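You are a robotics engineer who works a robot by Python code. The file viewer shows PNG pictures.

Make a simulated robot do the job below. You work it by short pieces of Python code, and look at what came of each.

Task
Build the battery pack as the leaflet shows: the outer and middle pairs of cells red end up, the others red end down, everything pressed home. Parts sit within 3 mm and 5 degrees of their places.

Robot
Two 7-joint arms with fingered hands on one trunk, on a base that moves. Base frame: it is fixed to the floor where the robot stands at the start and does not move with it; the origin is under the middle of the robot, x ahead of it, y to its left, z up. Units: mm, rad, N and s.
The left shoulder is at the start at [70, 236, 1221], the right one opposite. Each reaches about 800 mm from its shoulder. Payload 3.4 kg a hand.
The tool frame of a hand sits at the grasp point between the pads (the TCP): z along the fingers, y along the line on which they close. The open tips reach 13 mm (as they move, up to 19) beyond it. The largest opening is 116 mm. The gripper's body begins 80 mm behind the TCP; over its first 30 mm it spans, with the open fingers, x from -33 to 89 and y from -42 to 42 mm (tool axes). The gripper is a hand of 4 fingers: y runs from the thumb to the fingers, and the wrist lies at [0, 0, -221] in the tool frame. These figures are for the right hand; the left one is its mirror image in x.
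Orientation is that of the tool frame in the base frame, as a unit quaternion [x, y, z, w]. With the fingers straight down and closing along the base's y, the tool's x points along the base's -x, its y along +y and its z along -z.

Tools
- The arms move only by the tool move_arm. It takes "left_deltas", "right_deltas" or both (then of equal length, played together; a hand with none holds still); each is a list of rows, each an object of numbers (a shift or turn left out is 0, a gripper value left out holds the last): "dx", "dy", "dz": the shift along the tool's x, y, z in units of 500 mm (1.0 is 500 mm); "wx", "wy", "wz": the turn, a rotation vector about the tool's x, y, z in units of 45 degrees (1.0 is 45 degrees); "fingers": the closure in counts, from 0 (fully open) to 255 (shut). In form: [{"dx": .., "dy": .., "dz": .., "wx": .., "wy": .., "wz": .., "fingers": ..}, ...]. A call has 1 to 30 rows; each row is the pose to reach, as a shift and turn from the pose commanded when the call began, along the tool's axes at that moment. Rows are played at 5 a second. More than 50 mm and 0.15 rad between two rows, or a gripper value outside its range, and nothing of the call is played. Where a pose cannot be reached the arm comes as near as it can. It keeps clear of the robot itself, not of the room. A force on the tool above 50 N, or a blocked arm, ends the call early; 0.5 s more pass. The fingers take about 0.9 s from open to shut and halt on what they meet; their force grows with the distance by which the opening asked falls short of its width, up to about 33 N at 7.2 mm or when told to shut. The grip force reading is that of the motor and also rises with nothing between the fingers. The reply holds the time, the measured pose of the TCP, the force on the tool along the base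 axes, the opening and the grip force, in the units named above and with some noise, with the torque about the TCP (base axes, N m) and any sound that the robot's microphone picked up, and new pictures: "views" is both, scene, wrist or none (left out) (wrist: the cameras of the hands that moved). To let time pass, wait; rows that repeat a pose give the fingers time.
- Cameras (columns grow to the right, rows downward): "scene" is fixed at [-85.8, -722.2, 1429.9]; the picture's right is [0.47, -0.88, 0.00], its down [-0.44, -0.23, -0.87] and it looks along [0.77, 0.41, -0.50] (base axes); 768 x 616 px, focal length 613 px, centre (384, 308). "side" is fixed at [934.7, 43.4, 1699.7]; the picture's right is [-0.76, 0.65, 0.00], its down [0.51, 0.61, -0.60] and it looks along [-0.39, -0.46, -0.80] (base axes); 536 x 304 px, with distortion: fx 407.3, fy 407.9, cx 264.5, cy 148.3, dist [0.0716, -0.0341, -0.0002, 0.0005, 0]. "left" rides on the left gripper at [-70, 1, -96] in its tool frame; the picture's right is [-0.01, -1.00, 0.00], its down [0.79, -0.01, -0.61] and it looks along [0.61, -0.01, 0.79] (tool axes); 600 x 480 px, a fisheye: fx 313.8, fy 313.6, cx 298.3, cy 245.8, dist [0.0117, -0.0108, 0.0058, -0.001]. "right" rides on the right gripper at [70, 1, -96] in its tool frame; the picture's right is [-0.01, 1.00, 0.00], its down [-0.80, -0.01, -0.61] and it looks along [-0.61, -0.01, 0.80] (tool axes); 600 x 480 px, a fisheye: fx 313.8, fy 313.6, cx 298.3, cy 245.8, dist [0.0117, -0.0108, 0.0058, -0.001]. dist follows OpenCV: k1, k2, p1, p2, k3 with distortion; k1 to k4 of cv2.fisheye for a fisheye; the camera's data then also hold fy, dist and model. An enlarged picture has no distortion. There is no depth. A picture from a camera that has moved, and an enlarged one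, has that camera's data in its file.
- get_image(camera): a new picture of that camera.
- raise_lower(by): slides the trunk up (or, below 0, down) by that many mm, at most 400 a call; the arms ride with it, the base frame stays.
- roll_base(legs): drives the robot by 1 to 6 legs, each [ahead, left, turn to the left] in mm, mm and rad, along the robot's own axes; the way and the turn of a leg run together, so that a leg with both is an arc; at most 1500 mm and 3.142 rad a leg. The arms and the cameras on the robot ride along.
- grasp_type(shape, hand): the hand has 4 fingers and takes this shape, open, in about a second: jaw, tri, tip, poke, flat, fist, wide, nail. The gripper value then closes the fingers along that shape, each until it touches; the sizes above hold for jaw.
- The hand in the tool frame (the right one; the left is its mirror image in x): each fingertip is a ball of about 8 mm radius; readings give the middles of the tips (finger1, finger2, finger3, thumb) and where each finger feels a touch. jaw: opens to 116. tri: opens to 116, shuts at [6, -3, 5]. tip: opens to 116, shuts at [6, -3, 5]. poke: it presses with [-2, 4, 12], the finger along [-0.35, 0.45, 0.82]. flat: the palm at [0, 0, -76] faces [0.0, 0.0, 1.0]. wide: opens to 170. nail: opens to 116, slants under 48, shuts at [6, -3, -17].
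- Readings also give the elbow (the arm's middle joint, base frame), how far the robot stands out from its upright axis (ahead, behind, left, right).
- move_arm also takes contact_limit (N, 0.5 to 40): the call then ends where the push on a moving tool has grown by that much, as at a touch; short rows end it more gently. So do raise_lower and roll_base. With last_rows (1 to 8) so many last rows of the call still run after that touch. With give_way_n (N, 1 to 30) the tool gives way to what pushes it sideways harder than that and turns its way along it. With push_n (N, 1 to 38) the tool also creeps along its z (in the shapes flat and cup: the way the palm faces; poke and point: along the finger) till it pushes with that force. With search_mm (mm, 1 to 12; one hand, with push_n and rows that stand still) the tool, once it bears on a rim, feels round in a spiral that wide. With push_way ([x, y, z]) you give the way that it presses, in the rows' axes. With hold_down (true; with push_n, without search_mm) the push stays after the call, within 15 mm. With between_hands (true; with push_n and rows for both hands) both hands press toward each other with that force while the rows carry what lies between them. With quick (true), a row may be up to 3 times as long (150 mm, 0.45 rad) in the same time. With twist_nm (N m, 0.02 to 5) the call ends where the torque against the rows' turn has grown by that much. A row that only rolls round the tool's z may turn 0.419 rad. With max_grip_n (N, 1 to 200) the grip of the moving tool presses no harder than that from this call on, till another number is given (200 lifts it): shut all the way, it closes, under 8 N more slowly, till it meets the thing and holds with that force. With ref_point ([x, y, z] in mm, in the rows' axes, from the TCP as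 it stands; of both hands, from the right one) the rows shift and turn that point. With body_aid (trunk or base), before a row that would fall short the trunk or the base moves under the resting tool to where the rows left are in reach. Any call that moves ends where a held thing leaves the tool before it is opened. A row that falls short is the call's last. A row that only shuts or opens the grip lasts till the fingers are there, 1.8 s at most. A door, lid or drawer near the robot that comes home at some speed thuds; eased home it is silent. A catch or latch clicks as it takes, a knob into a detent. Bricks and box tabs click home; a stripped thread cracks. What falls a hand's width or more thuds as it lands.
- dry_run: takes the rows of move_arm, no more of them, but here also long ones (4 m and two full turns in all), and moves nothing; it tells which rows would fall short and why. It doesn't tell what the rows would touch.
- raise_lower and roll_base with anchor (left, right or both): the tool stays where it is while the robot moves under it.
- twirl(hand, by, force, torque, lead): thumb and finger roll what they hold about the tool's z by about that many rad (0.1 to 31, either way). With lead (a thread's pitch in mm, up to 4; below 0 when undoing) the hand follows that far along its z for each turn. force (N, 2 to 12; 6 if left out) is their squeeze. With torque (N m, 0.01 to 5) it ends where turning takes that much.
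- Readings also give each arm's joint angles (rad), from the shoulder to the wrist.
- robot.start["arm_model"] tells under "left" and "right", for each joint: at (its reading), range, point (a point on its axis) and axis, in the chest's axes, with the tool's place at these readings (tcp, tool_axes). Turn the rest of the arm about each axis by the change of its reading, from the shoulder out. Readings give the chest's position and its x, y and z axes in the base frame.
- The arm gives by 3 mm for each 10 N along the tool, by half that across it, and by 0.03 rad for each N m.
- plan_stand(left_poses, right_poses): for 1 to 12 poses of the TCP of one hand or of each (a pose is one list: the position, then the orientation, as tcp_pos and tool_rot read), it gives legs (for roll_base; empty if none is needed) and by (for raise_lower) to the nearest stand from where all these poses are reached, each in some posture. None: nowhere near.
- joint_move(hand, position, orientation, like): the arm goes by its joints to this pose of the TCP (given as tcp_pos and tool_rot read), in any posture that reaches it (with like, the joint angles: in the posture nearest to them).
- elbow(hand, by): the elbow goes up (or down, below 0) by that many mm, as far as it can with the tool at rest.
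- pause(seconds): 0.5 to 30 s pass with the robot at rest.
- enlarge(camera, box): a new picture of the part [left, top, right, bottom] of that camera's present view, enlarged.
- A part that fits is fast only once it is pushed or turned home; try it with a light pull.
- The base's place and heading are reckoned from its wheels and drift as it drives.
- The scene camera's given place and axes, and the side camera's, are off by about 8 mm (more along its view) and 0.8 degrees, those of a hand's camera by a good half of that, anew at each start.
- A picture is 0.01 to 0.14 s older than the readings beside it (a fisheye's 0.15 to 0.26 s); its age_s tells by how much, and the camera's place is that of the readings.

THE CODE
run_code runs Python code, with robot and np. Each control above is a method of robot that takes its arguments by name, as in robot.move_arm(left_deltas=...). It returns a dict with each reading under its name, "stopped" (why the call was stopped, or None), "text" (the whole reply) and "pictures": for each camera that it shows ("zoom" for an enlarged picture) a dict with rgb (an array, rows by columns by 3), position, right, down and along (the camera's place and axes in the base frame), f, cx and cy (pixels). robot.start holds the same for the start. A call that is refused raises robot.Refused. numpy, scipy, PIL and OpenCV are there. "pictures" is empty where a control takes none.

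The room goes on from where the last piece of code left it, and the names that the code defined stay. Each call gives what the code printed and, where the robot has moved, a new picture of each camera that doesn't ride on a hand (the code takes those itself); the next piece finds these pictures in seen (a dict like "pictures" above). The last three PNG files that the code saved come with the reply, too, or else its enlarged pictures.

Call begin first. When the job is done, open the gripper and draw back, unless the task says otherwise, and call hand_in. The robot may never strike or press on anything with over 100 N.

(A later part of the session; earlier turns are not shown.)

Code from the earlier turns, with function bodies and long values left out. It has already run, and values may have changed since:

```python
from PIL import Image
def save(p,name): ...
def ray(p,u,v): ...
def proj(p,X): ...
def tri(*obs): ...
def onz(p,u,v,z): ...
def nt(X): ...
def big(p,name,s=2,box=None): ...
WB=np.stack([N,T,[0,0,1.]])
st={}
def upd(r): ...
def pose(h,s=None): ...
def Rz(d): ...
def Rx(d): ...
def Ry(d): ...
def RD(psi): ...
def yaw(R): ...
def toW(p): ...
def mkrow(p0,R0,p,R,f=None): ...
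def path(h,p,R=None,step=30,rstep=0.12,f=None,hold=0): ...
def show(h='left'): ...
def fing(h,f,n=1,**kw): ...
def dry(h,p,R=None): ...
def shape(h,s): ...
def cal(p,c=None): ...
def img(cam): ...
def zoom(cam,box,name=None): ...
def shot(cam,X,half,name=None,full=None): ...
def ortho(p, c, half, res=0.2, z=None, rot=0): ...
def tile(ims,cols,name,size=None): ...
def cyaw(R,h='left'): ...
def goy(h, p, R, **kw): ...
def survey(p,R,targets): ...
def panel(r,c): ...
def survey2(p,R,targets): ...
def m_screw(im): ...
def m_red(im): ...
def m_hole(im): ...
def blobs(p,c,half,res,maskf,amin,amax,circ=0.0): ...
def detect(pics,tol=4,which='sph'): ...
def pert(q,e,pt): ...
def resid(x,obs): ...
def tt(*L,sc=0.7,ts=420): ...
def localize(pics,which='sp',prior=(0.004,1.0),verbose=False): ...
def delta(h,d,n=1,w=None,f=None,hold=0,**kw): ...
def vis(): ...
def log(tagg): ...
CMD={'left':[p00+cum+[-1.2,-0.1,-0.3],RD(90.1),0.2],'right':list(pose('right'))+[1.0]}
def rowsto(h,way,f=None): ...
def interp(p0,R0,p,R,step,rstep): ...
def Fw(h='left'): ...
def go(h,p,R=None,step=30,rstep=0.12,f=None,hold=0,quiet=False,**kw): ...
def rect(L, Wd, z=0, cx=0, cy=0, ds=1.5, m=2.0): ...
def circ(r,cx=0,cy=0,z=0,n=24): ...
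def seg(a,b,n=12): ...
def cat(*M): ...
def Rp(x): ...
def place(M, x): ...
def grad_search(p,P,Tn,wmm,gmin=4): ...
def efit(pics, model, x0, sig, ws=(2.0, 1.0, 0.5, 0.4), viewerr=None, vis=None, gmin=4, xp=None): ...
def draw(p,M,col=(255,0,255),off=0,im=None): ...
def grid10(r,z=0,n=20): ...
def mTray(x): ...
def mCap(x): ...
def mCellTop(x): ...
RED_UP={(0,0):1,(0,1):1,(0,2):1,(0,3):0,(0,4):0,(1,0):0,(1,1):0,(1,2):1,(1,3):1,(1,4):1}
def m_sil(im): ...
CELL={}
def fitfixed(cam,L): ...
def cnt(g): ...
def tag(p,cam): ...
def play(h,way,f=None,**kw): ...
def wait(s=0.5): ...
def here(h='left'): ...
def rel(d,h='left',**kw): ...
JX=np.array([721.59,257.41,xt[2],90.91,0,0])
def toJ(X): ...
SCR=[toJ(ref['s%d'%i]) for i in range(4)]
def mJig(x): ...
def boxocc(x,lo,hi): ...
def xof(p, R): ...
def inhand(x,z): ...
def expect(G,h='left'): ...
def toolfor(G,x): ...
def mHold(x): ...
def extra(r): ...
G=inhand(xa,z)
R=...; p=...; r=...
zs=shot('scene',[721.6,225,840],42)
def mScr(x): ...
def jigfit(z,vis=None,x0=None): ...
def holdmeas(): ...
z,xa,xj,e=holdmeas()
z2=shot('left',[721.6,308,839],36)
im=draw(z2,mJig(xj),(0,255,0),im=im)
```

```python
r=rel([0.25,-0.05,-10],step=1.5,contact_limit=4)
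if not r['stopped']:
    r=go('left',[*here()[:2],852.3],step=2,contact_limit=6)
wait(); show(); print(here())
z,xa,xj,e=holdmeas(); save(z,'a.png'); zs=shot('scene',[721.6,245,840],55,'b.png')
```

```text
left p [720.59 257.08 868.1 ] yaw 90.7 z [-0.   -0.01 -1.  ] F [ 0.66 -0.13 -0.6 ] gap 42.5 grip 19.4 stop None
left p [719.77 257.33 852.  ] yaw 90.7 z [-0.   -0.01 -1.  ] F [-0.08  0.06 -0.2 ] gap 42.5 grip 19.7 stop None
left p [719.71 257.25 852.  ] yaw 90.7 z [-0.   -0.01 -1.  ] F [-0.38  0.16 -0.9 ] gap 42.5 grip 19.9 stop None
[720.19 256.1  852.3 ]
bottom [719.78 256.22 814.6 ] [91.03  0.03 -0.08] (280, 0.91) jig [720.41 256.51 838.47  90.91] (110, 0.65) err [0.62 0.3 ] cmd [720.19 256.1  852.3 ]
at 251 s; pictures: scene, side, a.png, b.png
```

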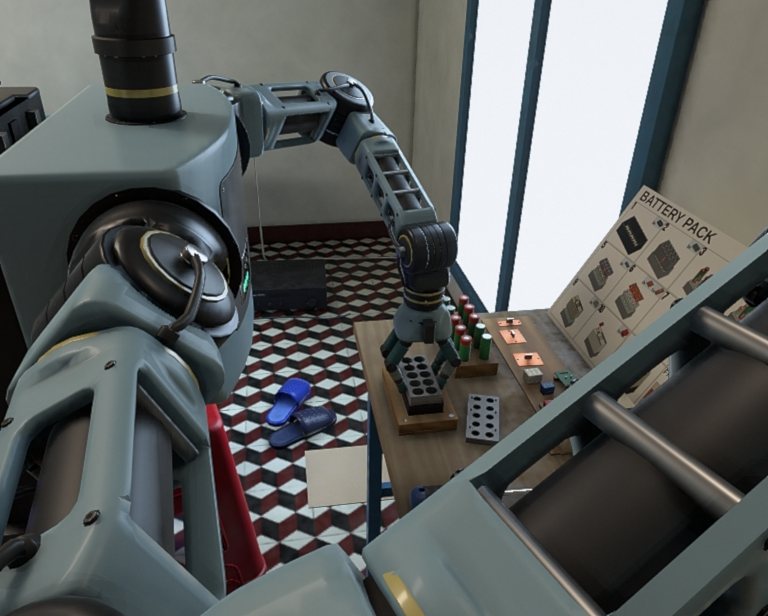

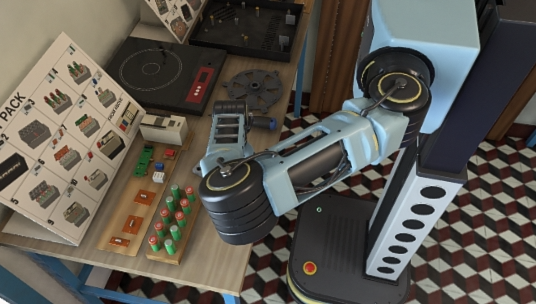

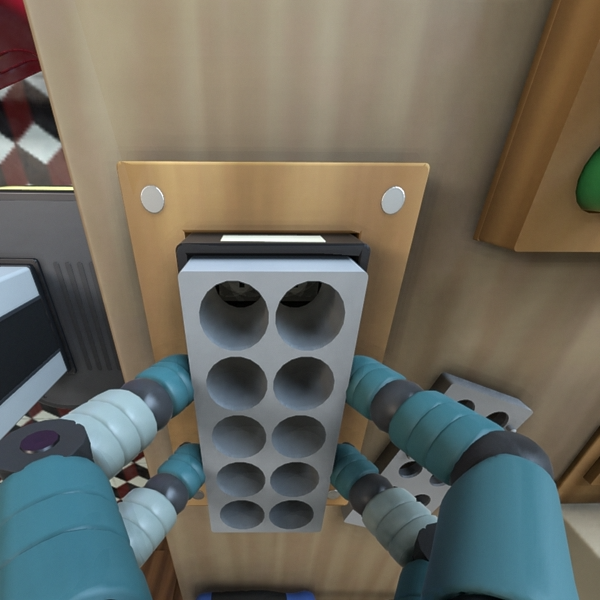

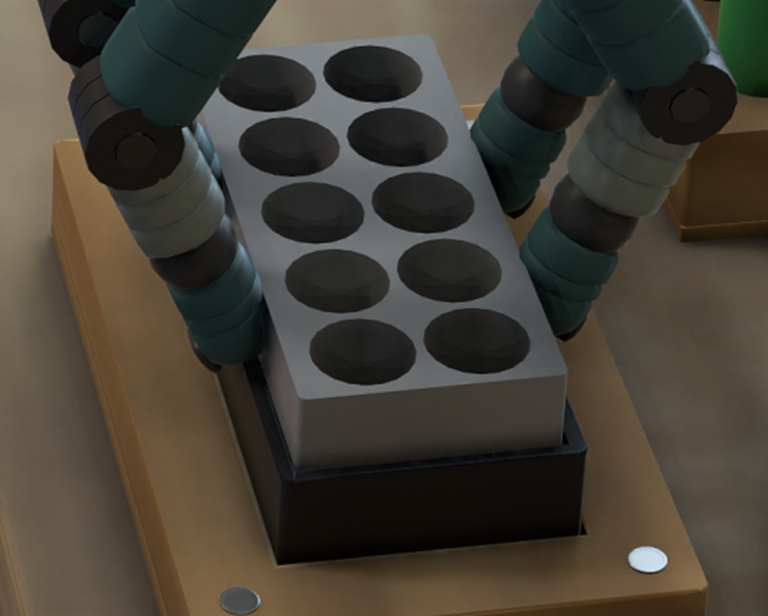

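```python
def mHoldTop(x): return place(cat(rect(102.47,46.88),grid10(9.02)),x)
fing('left',cnt(58)); wait()
rel([0,0,17],step=5); wait()
z=shot('left',[721.6,270,848],66); xj=jigfit(z); xa=efit([z],mHoldTop,[xj[0],xj[1],848.5,91,0,0],[1,1,3,1,1,1]); print('holder',xa,efit.q,'jig',xj)
fing('left',cnt(25))
r=go('left',[xj[0],xj[1],855],step=2,contact_limit=4)
r=play('left',[(here(),CMD['left'][1])]*8,push_n=25); show(); print(r['text'])
rel([0,0,20],step=5); fing('left',cnt(58)); wait()
z=shot('left',[721.6,270,848],66); xj=jigfit(z); xa=efit([z],mHoldTop,xa,[1,1,3,1,1,1]); print('holder',xa,efit.q,'jig',xj)
Image.fromarray(draw(z,mHoldTop(xa))).save('a.png'); zs=shot('scene',[721.6,245,840],55,'b.png')
```

```text
left p [720.97 256.92 868.1 ] yaw 90.7 z [-0.   -0.01 -1.  ] F [-0.07 -0.58  0.4 ] gap 58.1 grip 0.0 stop None
holder [719.77 255.7  848.68  91.14   0.07   0.06] (272, 0.95) jig [720.19 256.08 839.11  90.91   0.     0.  ]
   >> stopped in row 6 (left hand): the force on the tool changed by as much as was asked; the commanded pose now lies on the row's line, as far along as the tool got
left p [720.27 256.83 864.5 ] yaw 90.7 z [-0.   -0.01 -1.  ] F [-0.42 -0.06  1.2 ] gap 24.0 grip 0.1 stop stopped in row 6 (left hand): the force on the tool changed by as much as was asked; the commanded pose now lies on the row's line, as far along as the tool got
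left p [719.71 256.75 856.6 ] yaw 90.8 z [ 0.   -0.01 -1.  ] F [-1.53  1.29 10.9 ] gap 20.1 grip 0.1 stop None
clock: 259.4
left_tcp_pos: [641.1, -415.8, 856.6]
left_tool_rot: [-0.327, 0.945, -0.001, -0.003]
left_ft_force: [0.1, 2.0, 10.9]
left_mean force: [1.8, 0.72, 15.55]
left_torque: [0.0, -0.09, 0.03]
left_finger_gap: 20.1
left_finger_force: 0.1
left_shape: jaw
left_fingertips: [[-19.3, 12.4, 2.1], [19.8, 12.1, 1.4], [19.4, -15.1, 2.3], [-18.6, -15.3, 2.3]]
left_touch: [[-18.4, 17.5, 7.3], [18.0, 17.2, 7.3], [18.6, -22.4, 7.5], [-19.5, -22.2, 6.5]]
left_joint angles: [1.536, 0.887, -2.042, 2.133, -1.871, 1.161, 1.314]
left_elbow: [787.1, -178.7, 1202.6]
right_tcp_pos: [165.3, -802.3, 1137.3]
right_tool_rot: [0.438, 0.899, 0.001, 0.0]
right_ft_force: [0.1, 0.3, 0.5]
right_mean force: [0.06, 0.06, 0.0]
right_torque: [0.02, -0.01, -0.01]
right_finger_gap: 116.1
right_finger_force: 0.1
right_shape: jaw
right_fingertips: [[19.2, 66.1, 5.1], [-18.9, 66.5, 5.1], [-19.2, -65.5, 4.9], [18.2, -65.8, 4.6]]
right_joint angles: [0.838, 1.55, -0.403, 1.876, -1.445, 1.986, 1.915]
right_elbow: [-58.3, -631.9, 1234.3]
left joints allow a turn about the tool's z of: [4.363, -1.745]
trunk travel left (down, up): [-732.0, 208.0]
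robot x, y, heading: [284.1, -238.4, -0.904]
stands out: [416.0, 263.0, 501.0, 569.0]
chest position: [285.8, -239.6, 1224.7]
chest axes: [[0.6171, -0.7869, -0.0006], [0.7869, 0.6171, 0.0012], [-0.0005, -0.0012, 1.0]]
left p [720.96 258.06 874.6 ] yaw 90.7 z [-0.   -0.01 -1.  ] F [0.7  0.09 0.1 ] gap 24.9 grip 0.1 stop None
holder [721.33 255.62 847.46  91.    -0.     0.07] (269, 0.95) jig [720.43 255.91 838.05  90.95   0.     0.  ]
at 263 s; pictures: scene, side, a.png, b.png
```

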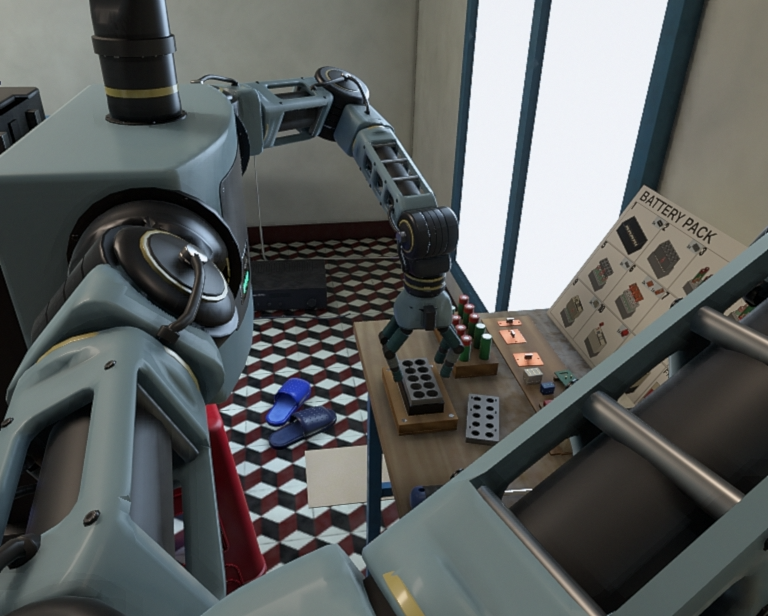

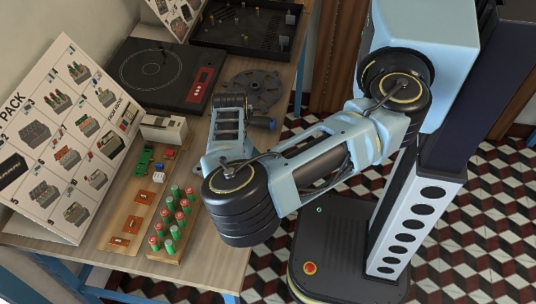

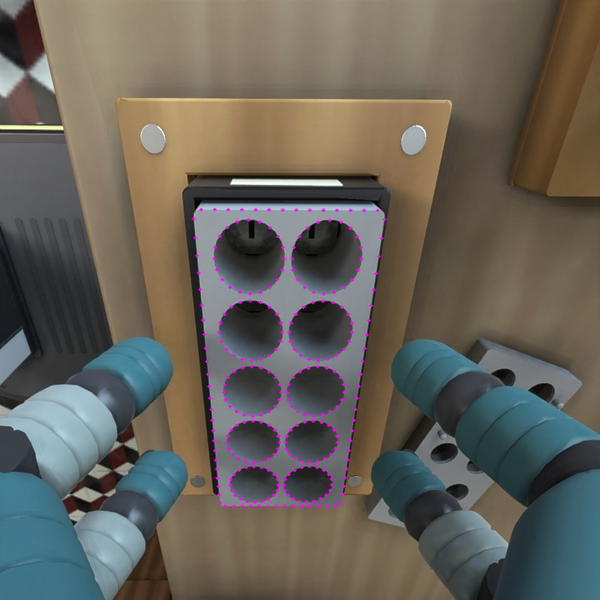

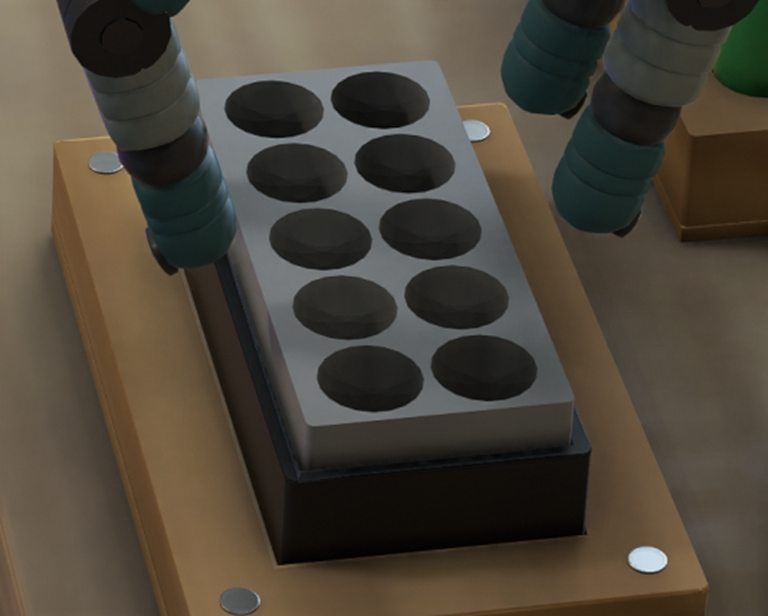

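```python
go('left',[xa[0]+0.4,xa[1],851.5],step=3,contact_limit=4)
fing('left',255,max_grip_n=8); wait(); show()
a=shot('scene',[721.6,225,835],45)
rel([0,0,3],step=1,contact_limit=4); wait(); show()
b=shot('scene',[721.6,225,835],45)
tile([a,b],2,'a.png')
```

```text
left p [721.57 257.22 852.4 ] yaw 90.7 z [-0.   -0.01 -1.  ] F [-0.16 -0.38  0.4 ] gap 57.1 grip 0.1 stop None
left p [721.55 257.36 852.2 ] yaw 90.7 z [-0.   -0.01 -1.  ] F [-0.72  0.05 -0.3 ] gap 42.9 grip 8.1 stop None
left p [721.88 256.47 854.2 ] yaw 90.7 z [-0.   -0.01 -1.  ] F [-0.44  0.08  0.5 ] gap 42.9 grip 8.1 stop None
left p [722.01 256.63 854.3 ] yaw 90.7 z [-0.   -0.01 -1.  ] F [ 0.07 -0.56 -0.2 ] gap 42.9 grip 7.7 stop None
at 268 s; pictures: scene, side, a.png
```

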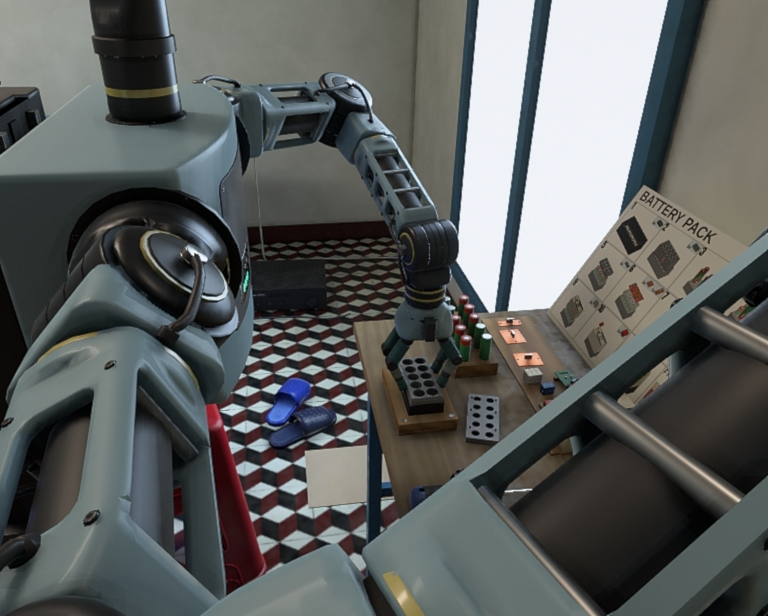

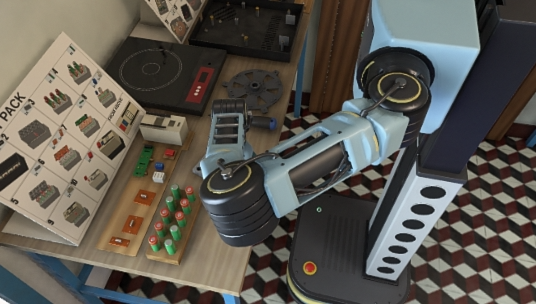

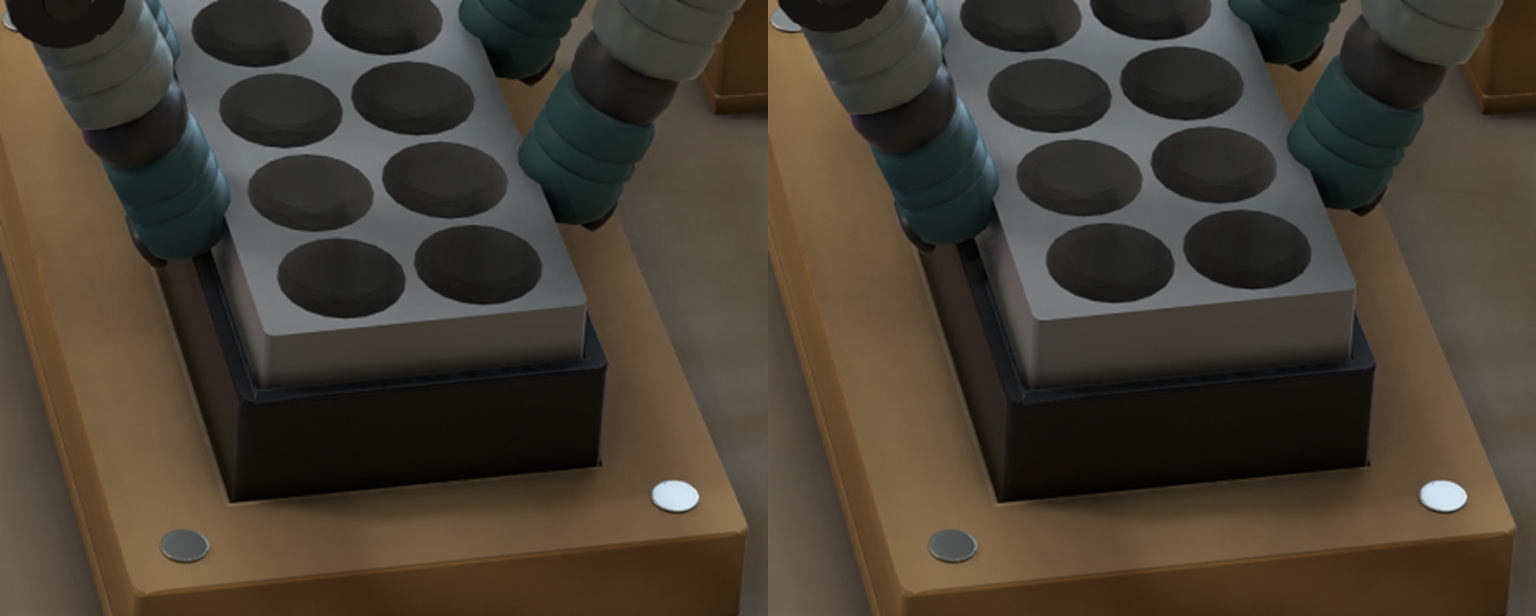

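```python
rel([0,0,-3],step=1,contact_limit=3)
fing('left',cnt(58)); rel([0,0,20],step=5); wait()
z=shot('left',[721.6,270,848],66); xj=jigfit(z); xa=efit([z],mHoldTop,xa,[1,1,3,1,1,1]); print('holder',xa,efit.q,'jig',xj,xa[:3]-xj[:3])
fing('left',255,max_grip_n=200)
go('left',[xa[0]+0.2,xa[1]-10,868])
r=go('left',[xa[0]+0.2,xa[1]-10,855],step=1.5,contact_limit=4)
for k in range(6):
    r=rel([0,0,-2],step=1,hold=2,quiet=True); print(here(),pose('left')[0],WB@np.array(st['left_mean force']),st['left_fingertips'])
    if st['left_mean force'][2]>27: break
shot('scene',[721.6,235,845],50,'b.png')
go('left',[*here()[:2],872],step=4); fing('left',cnt(58)); wait()
z=shot('left',[721.6,270,848],66); xj=jigfit(z); xa=efit([z],mHoldTop,xa,[1,1,3,1,1,1]); print('holder',xa,efit.q,'jig',xj,xa[:3]-xj[:3])
save(z,'a.png')
```

```text
left p [722.2  256.23 851.6 ] yaw 90.7 z [-0.   -0.01 -1.  ] F [-0.1  0.2  0.3] gap 42.9 grip 7.7 stop None
left p [720.69 256.88 872.9 ] yaw 90.7 z [-0.   -0.01 -1.  ] F [ 0.3 -0.1 -0.2] gap 58.4 grip 0.1 stop None
holder [721.71 255.7  847.44  91.     0.08   0.03] (272, 0.93) jig [720.78 256.45 838.05  90.95   0.     0.  ] [ 0.92 -0.75  9.4 ]
left p [721.39 246.28 870.2 ] yaw 90.7 z [-0. -0. -1.] F [ 0.06 -0.42 -0.1 ] gap 0.1 grip 33.1 stop None
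   >> stopped in row 7 (left hand): the force on the tool changed by as much as was asked; the commanded pose now lies on the row's line, as far along as the tool got
left p [721.97 246.71 863.4 ] yaw 90.7 z [-0.   -0.01 -1.  ] F [ 0.47 -0.86  1.5 ] gap 0.1 grip 32.7 stop stopped in row 7 (left hand): the force on the tool changed by as much as was asked; the commanded pose now lies on the row's line, as far along as the tool got
[721.91 245.7  861.4 ] [721.97 246.71 863.2 ] [-0.1  -0.41  5.17] [[-18.4, 3.3, 3.6], [19.2, 4.6, 3.8], [19.8, -3.6, 3.8], [-18.4, -4.2, 3.4]]
[721.91 245.7  859.4 ] [721.91 246.63 863.  ] [-0.67  0.74 11.67] [[-18.4, 3.3, 3.6], [19.2, 4.6, 3.8], [19.8, -3.6, 3.8], [-18.5, -5.2, 3.6]]
[721.91 245.7  857.4 ] [721.85 246.55 862.9 ] [-0.51  0.83 16.88] [[-18.4, 3.3, 3.6], [19.6, 3.9, 3.8], [19.8, -3.6, 3.8], [-18.5, -5.2, 3.6]]
[721.91 245.7  855.4 ] [721.85 246.55 862.9 ] [-1.34  1.59 20.49] [[-18.4, 3.3, 3.6], [19.6, 3.9, 3.8], [19.8, -3.6, 3.8], [-18.5, -5.2, 3.6]]
[721.91 245.7  853.4 ] [720.63 246.1  863.5 ] [-0.76  2.22 25.17] [[-18.4, 3.3, 3.6], [19.6, 3.9, 3.8], [19.8, -3.6, 3.8], [-18.5, -5.2, 3.6]]
[721.91 245.7  851.4 ] [720.49 246.08 863.4 ] [-1.32  3.08 30.84] [[-18.4, 3.3, 3.6], [19.6, 3.9, 3.8], [19.8, -3.6, 3.8], [-18.5, -5.2, 3.6]]
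left p [721.61 246.73 872.9 ] yaw 90.8 z [-0.   -0.01 -1.  ] F [ 0.05  0.72 -0.6 ] gap 0.1 grip 33.3 stop None
holder [721.51 255.64 848.18  90.92   0.12   0.24] (265, 0.93) jig [720.51 256.35 838.53  90.91   0.     0.  ] [ 0.99 -0.72  9.65]
at 287 s; pictures: scene, side, b.png, a.png
```

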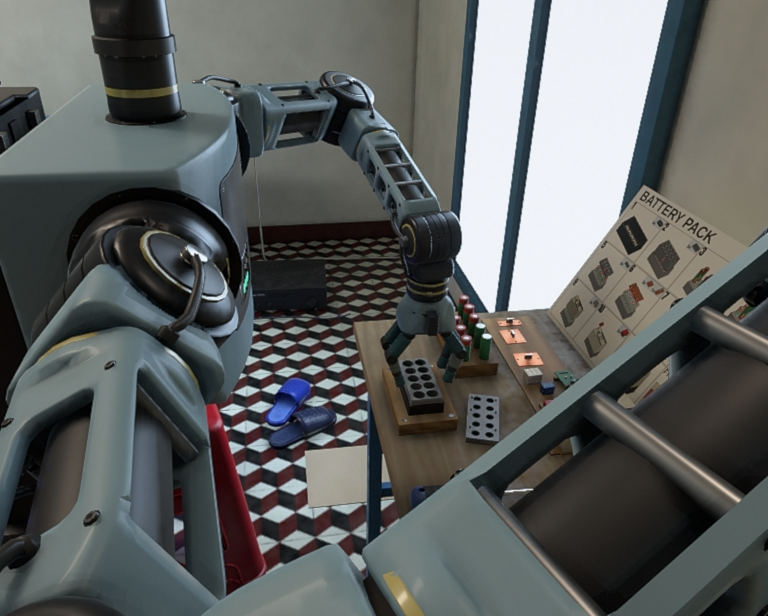

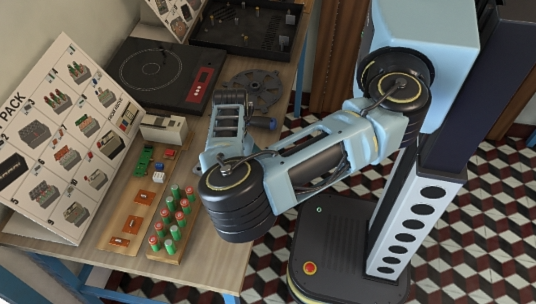

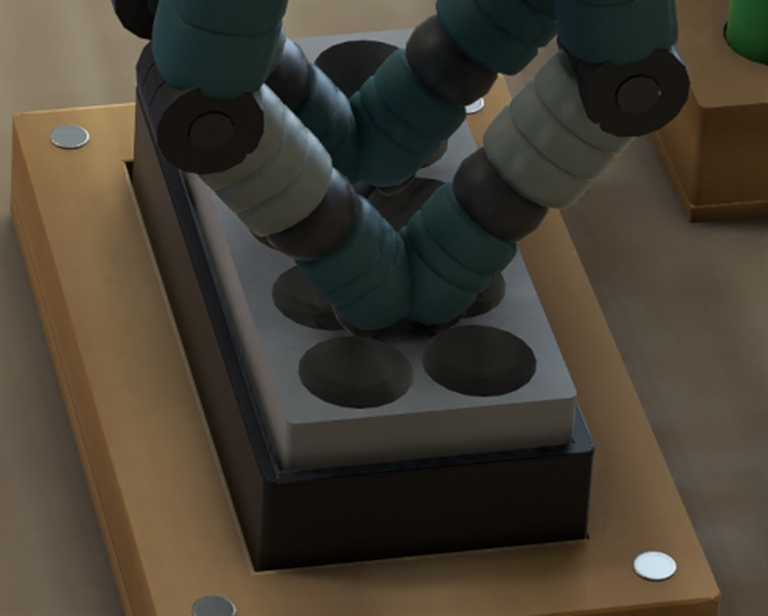

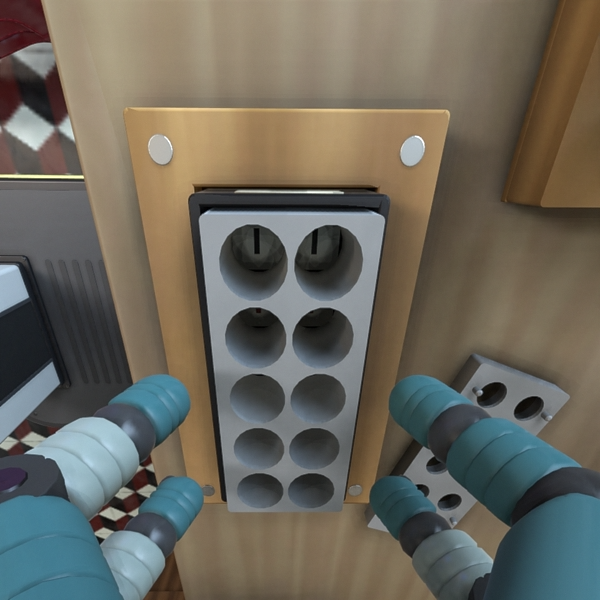

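```python
XH=xa.copy(); XH[:3]+=JX[:3]-xj[:3]; XH[4:]=0; print(XH)
PIN=np.array([-19,0,4.5])
def tcpfor(X,R,pin=PIN): return np.array(X,float)-R@pin
go('left',[*here()[:2],910],quiet=True)
R=RD(45); X=CELL[0,0]
go('left',tcpfor(X+[0,0,35],R),R,f=cnt(26)); wait()
def mRedTop(x): return place(cat(circ(x[6],n=32),circ(x[7],n=40,z=x[8])),x)
zA=shot('left',X+[0,0,-20],40); zB=shot('left',X,14); 
zC=shot('scene',X+[0,0,-15],42)
tile([zA,zB],2,'a.png'); Image.fromarray(ortho(zB,X,14,0.04)).save('b.png'); save(zC,'c.png')
```

```text
[722.58 256.69 848.42  90.92   0.     0.  ]
left p [802.61 321.89 907.1 ] yaw 44.8 z [-0.  0. -1.] F [-0.1 -0.3 -0.5] gap 25.9 grip 0.0 stop None
at 290 s; pictures: scene, side, a.png, b.png, c.png
```

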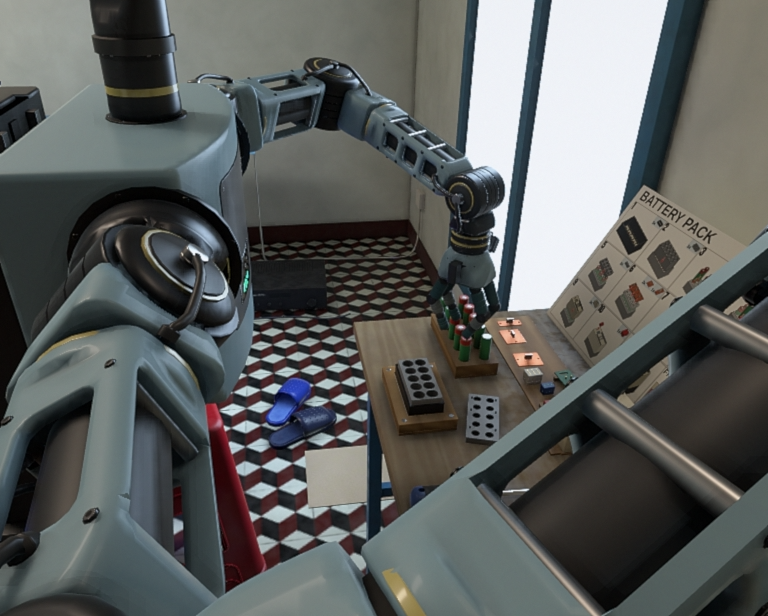

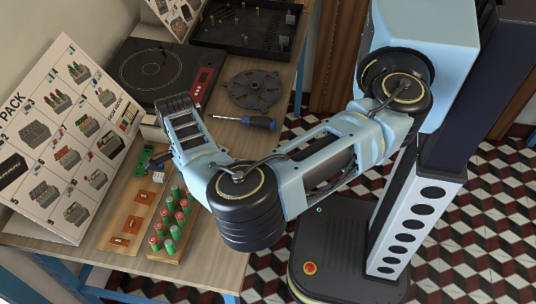

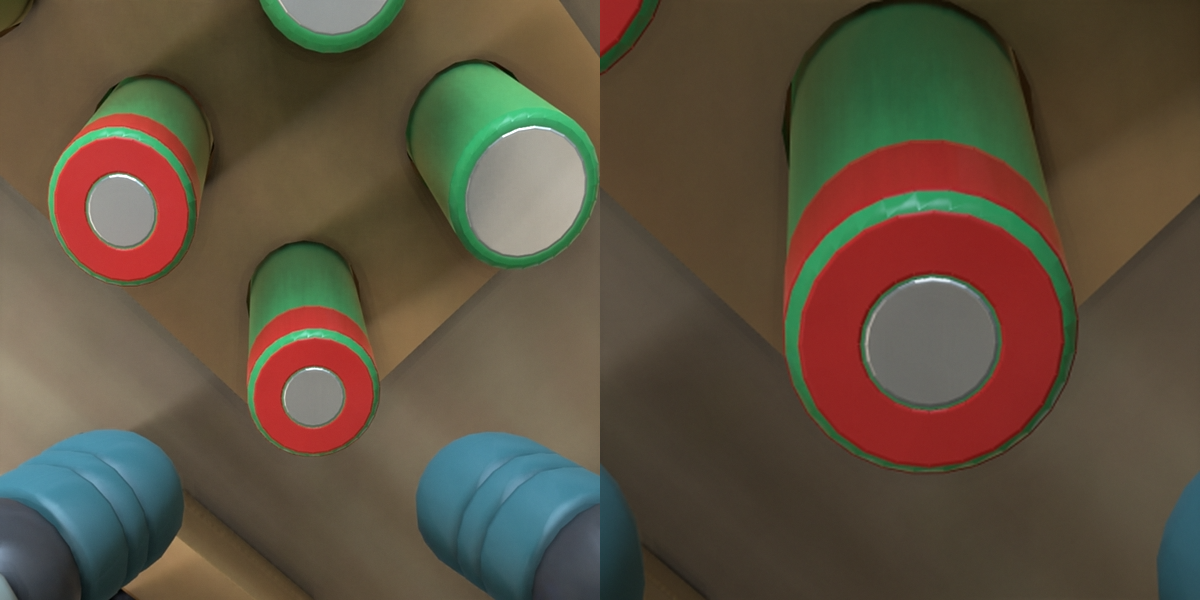

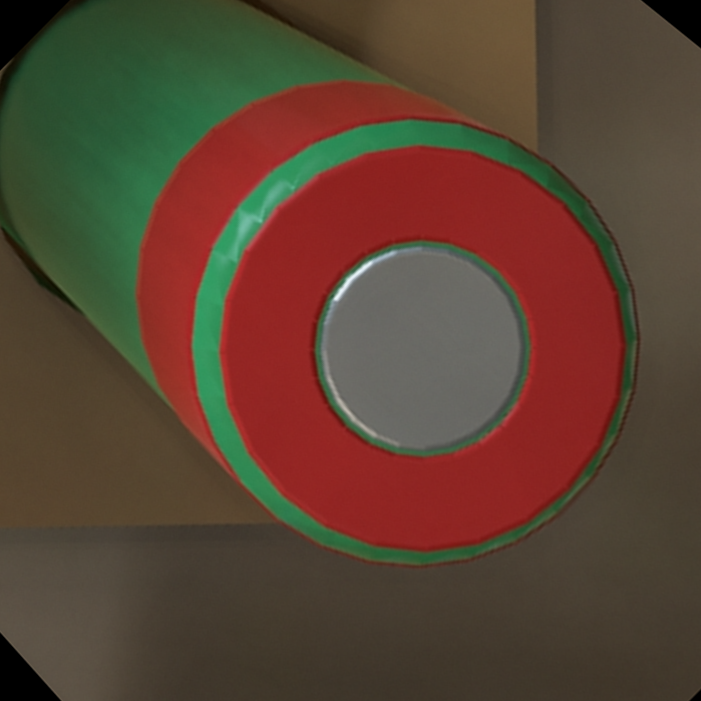

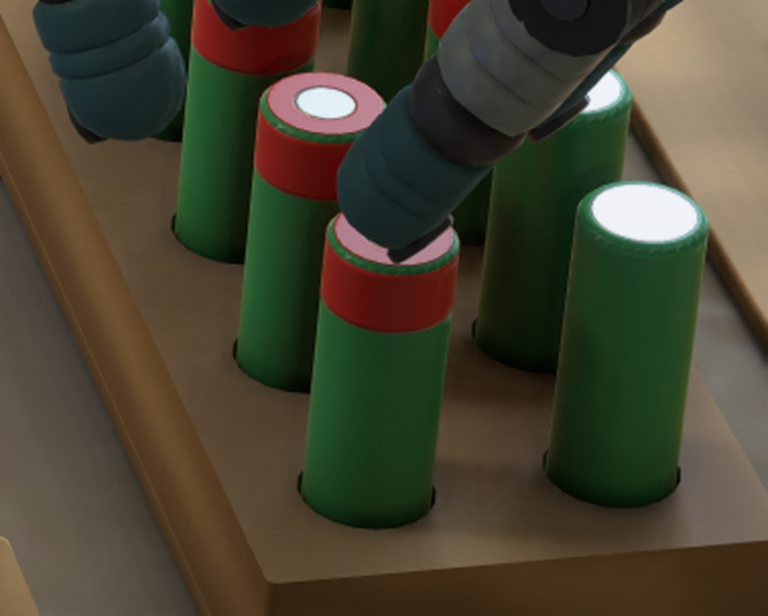

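```python
def mTop(red):
    return (lambda x: place(cat(circ(8.05,n=48),circ(4.25,n=24)),x)) if red else (lambda x: place(circ(RG,n=60),x))
RG=7.0
def findtop(z,X,red):
    b=blobs(z,list(X),11,0.1,m_sil,35,200,0.8)
    X0=min(b,key=lambda b:np.linalg.norm(b[0]-X))[0] if b else X
    return efit([z],mTop(red),[*X0,0,0,0],[2,2,0.7,0,0,0],ws=(0.6,0.35,0.25))
for k in [(0,0),(0,1),(1,0),(1,1)]:
    z=shot('left',CELL[k],15); x=findtop(z,CELL[k],RED_UP[k]); print(k,x[:3],x[:3]-CELL[k],efit.q)
    if not RED_UP[k]:
        x=efit([z],lambda x: place(circ(x[6],n=60),x),[*x[:2],867.2,0,0,0,7],[2,2,0,0,0,0,1],ws=(0.6,0.35,0.25)); print(x)
print(here(),z['ptr'],pose('left')[0])
```

```text
(0, 0) [816.44 331.2  868.04] [ 0.27 -2.63  0.83] (72, 0.96)
(0, 1) [815.9  364.37 868.15] [ 0.33 -2.59  0.88] (72, 0.94)
(1, 0) [851.59 332.12 868.63] [ 0.46 -2.25  1.29] (60, 0.68)
[851.63 331.66 867.2    0.     0.     0.     7.12]
(1, 1) [851.02 365.14 869.51] [ 0.48 -2.33  2.16] (60, 0.9)
[851.06 365.   867.2    0.     0.     0.     7.16]
[802.69 320.98 906.86] [802.42 321.38 905.83] [802.47 321.87 907.1 ]
at 290 s; pictures: 641_zoom.png, 643_zoom.png, 645_zoom.png
```

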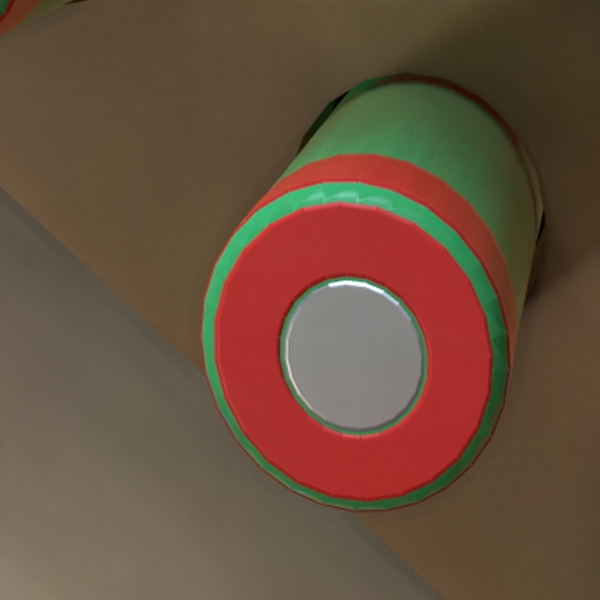

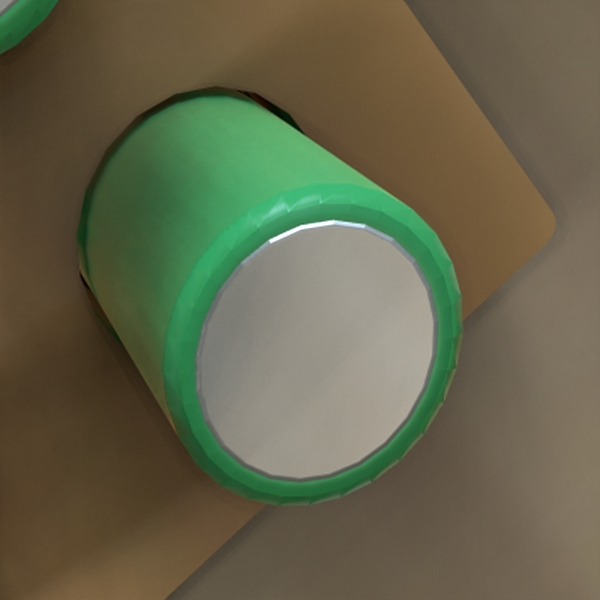

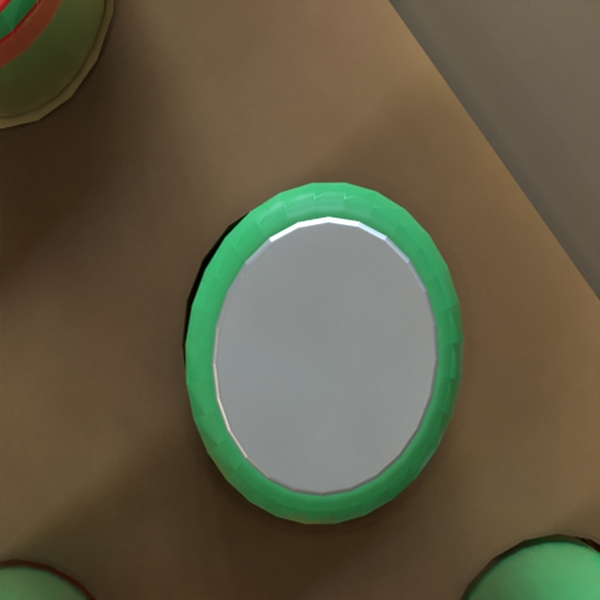

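```python
RG=7.12
PIN=np.array([-19,0.7,4.5])
z=shot('left',CELL[0,0],15); x=findtop(z,CELL[0,0],1); print(x)
Xc=x[:3].copy()
go('left',tcpfor(Xc+[0,0,10],R),R,step=10,quiet=True)
r=go('left',tcpfor(Xc+[0,0,-6.5],R),R,step=2.5,contact_limit=3); wait()
a=shot('left',Xc,30)
fing('left',cnt(8),max_grip_n=10); wait(); show(); print(st['left_fingertips'],st.get('left_touch'))
b=shot('left',Xc,30); c=shot('scene',Xc,45)
r=rel([0,0,8],step=2,contact_limit=6); wait(); show()
tile([a,b,c,shot('scene',Xc,45)],2,'a.png')
```

```text
[816.44 331.2  868.05   0.     0.     0.  ]
left p [802.07 316.89 864.5 ] yaw 44.9 z [ 0. -0. -1.] F [-0.94  0.09  0.2 ] gap 26.2 grip 0.2 stop None
left p [802.05 317.03 864.3 ] yaw 44.9 z [ 0. -0. -1.] F [-0.2  0.4 -0.1] gap 12.5 grip 10.2 stop None
[[-18.6, 14.6, 3.3], [19.2, 5.4, 2.0], [19.1, -5.4, 1.0], [-19.0, -13.3, 3.7]] [[-19.0, 8.4, 4.8], None, None, [-19.2, -8.8, 3.2]]
left p [803.58 318.38 873.9 ] yaw 44.9 z [ 0. -0. -1.] F [-0.5  0.5 -0.1] gap 12.5 grip 10.3 stop None
left p [803.5  318.44 874.1 ] yaw 44.9 z [ 0. -0. -1.] F [ 0.57 -0.57 -0.8 ] gap 12.5 grip 9.8 stop None
at 298 s; pictures: scene, side, a.png
```

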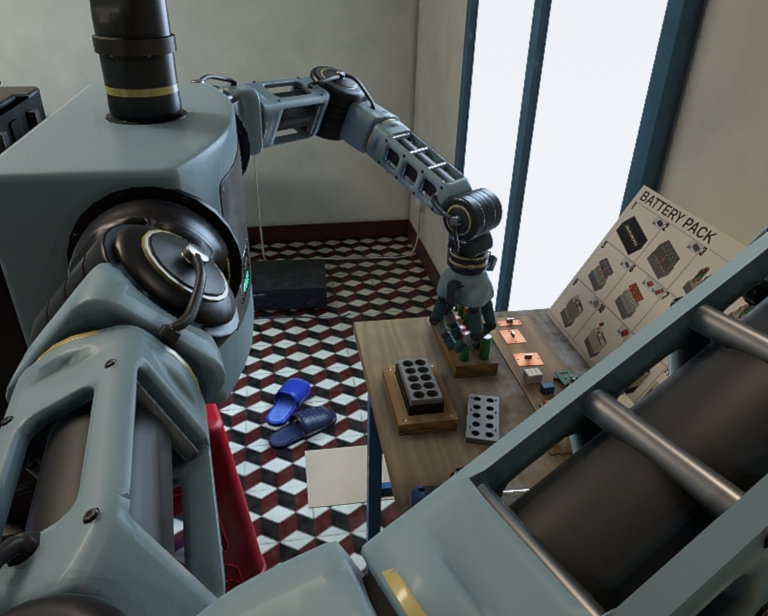

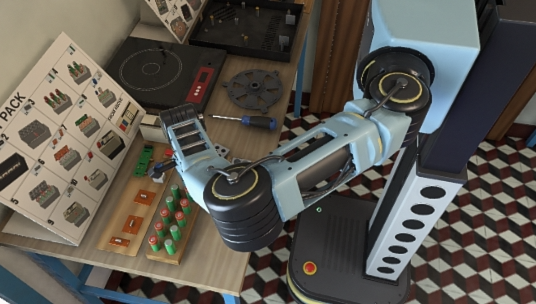

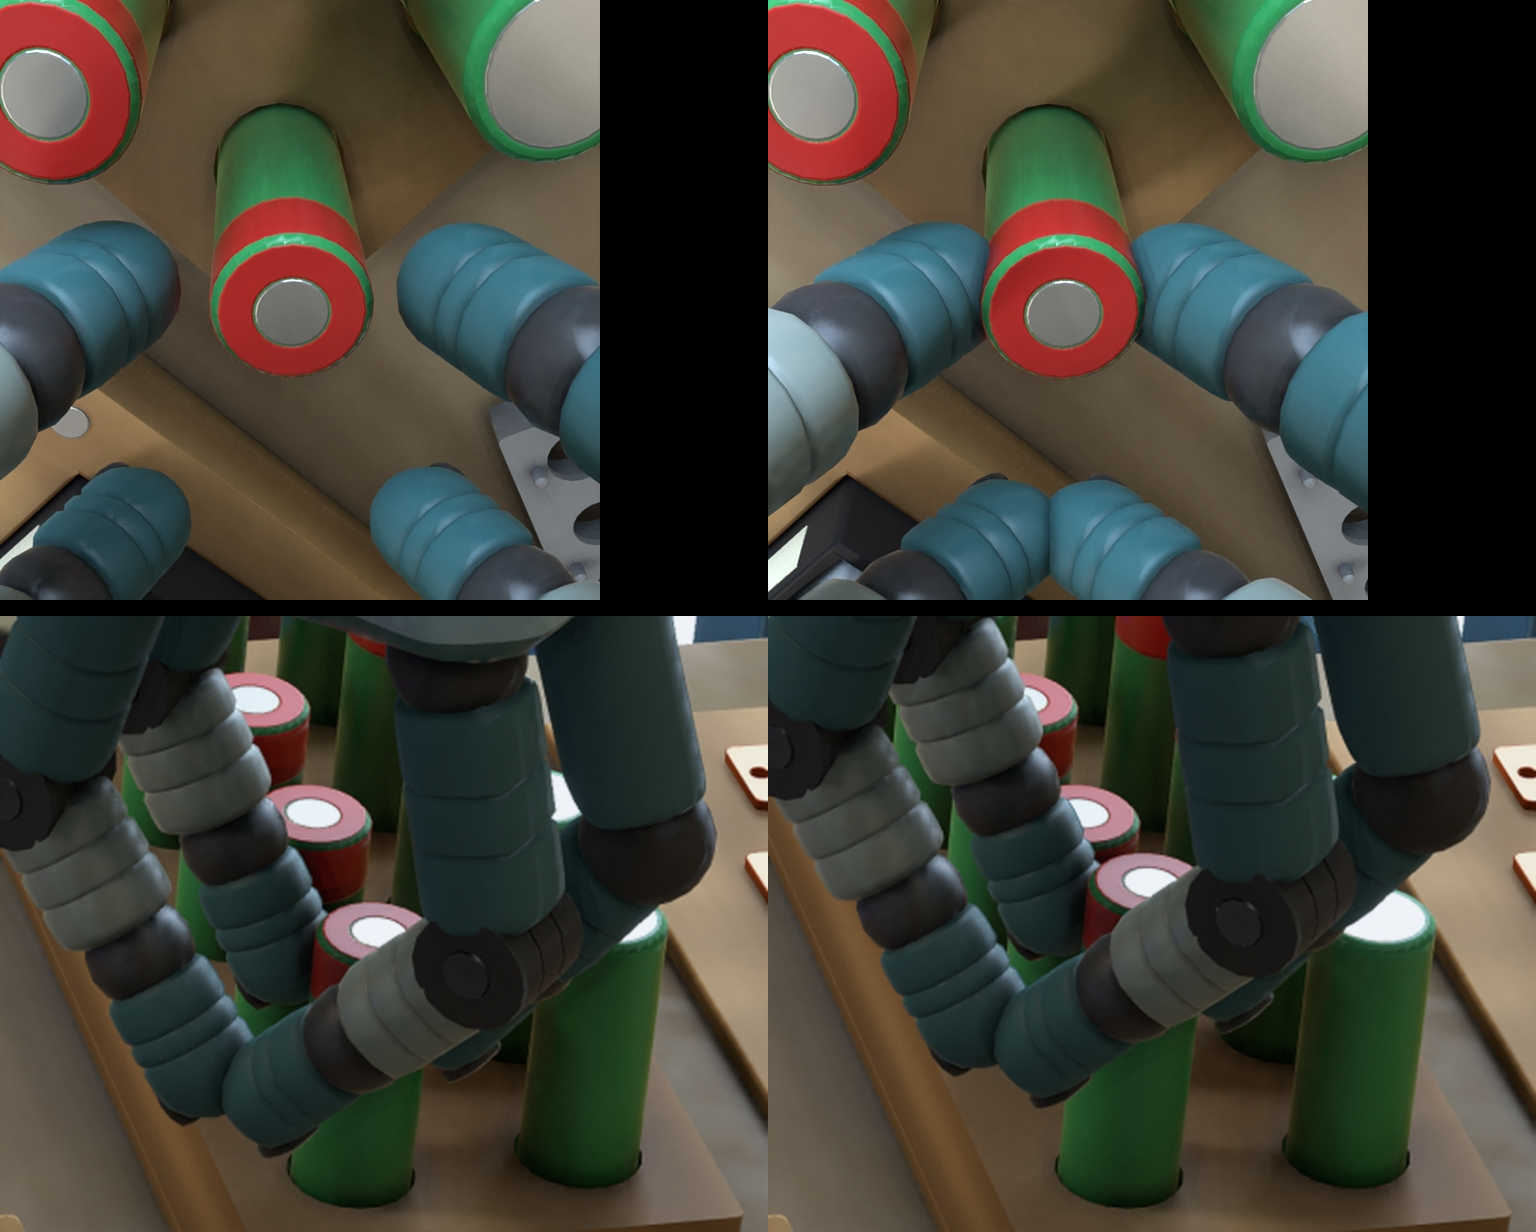

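```python
rel([0,0,25],step=5,quiet=True); rel([0,0,45],step=15); wait()
RC=8.9
def mCell(red,cam,rb=8.9,zb=-64.0):
    def m(x):
        R=Rp(x); c=(cam-np.array(x[:3]))@R; d=np.hypot(c[0],c[1]); a0=np.arctan2(c[1],c[0]); da=np.arccos(min(0.99,x[6]/d))
        parts=[circ(8.05,n=40),circ(4.25,n=16)] if red else [circ(RG,n=56)]
        for s in(-1,1):
            a=a0+s*da; parts.append(seg([x[6]*np.cos(a),x[6]*np.sin(a),-18],[x[6]*np.cos(a),x[6]*np.sin(a),-61],24))
        a=a0+np.linspace(-0.85,0.85,30)*da
        parts.append((np.c_[x[6]*np.cos(a),x[6]*np.sin(a),np.full(30,zb)],np.c_[-np.sin(a),np.cos(a),np.zeros(30)]))
        return place(cat(*parts),x)
    return m
def cellhand(red,X=None,r=None):
    p,Rt=CMD['left'][:2]
    top=p+Rt@(PIN+[0,0,-6.5]) if X is None else X[:3]
    z=shot('left',top+[0,0,-22],24)
    x=findtop(z,top,red)
    m=mCell(red,z['position'])
    x=efit([z],m,[*x[:3],0,*(X[4:6] if X is not None else (0,0)),RC],[1,1,1,0,4,4,0.3 if r else 0],ws=(2.5,1.2,0.6,0.35,0.25))
    return z,x,m
z,x,m=cellhand(1,r=1); print(x,efit.q,efit.sd,here())
Image.fromarray(draw(z,m(x))).resize((1200,1200),Image.LANCZOS).save('a.png')
zs=shot('scene',x[:3]+[0,0,-35],45); Image.fromarray(draw(zs,mCell(1,zs['position'])(x))).save('b.png')
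```

```text
left p [802.69 317.05 941.5 ] yaw 44.9 z [ 0. -0. -1.] F [-0.66 -0.37 -1.  ] gap 12.5 grip 9.7 stop None
[816.48 331.1  944.88   0.    -0.29   0.75   8.97] (133, 0.98) [0.08 0.1  0.23 0.05 0.05 0.03] [802.91 317.56 943.29]
at 301 s; pictures: scene, side, a.png, b.png
```

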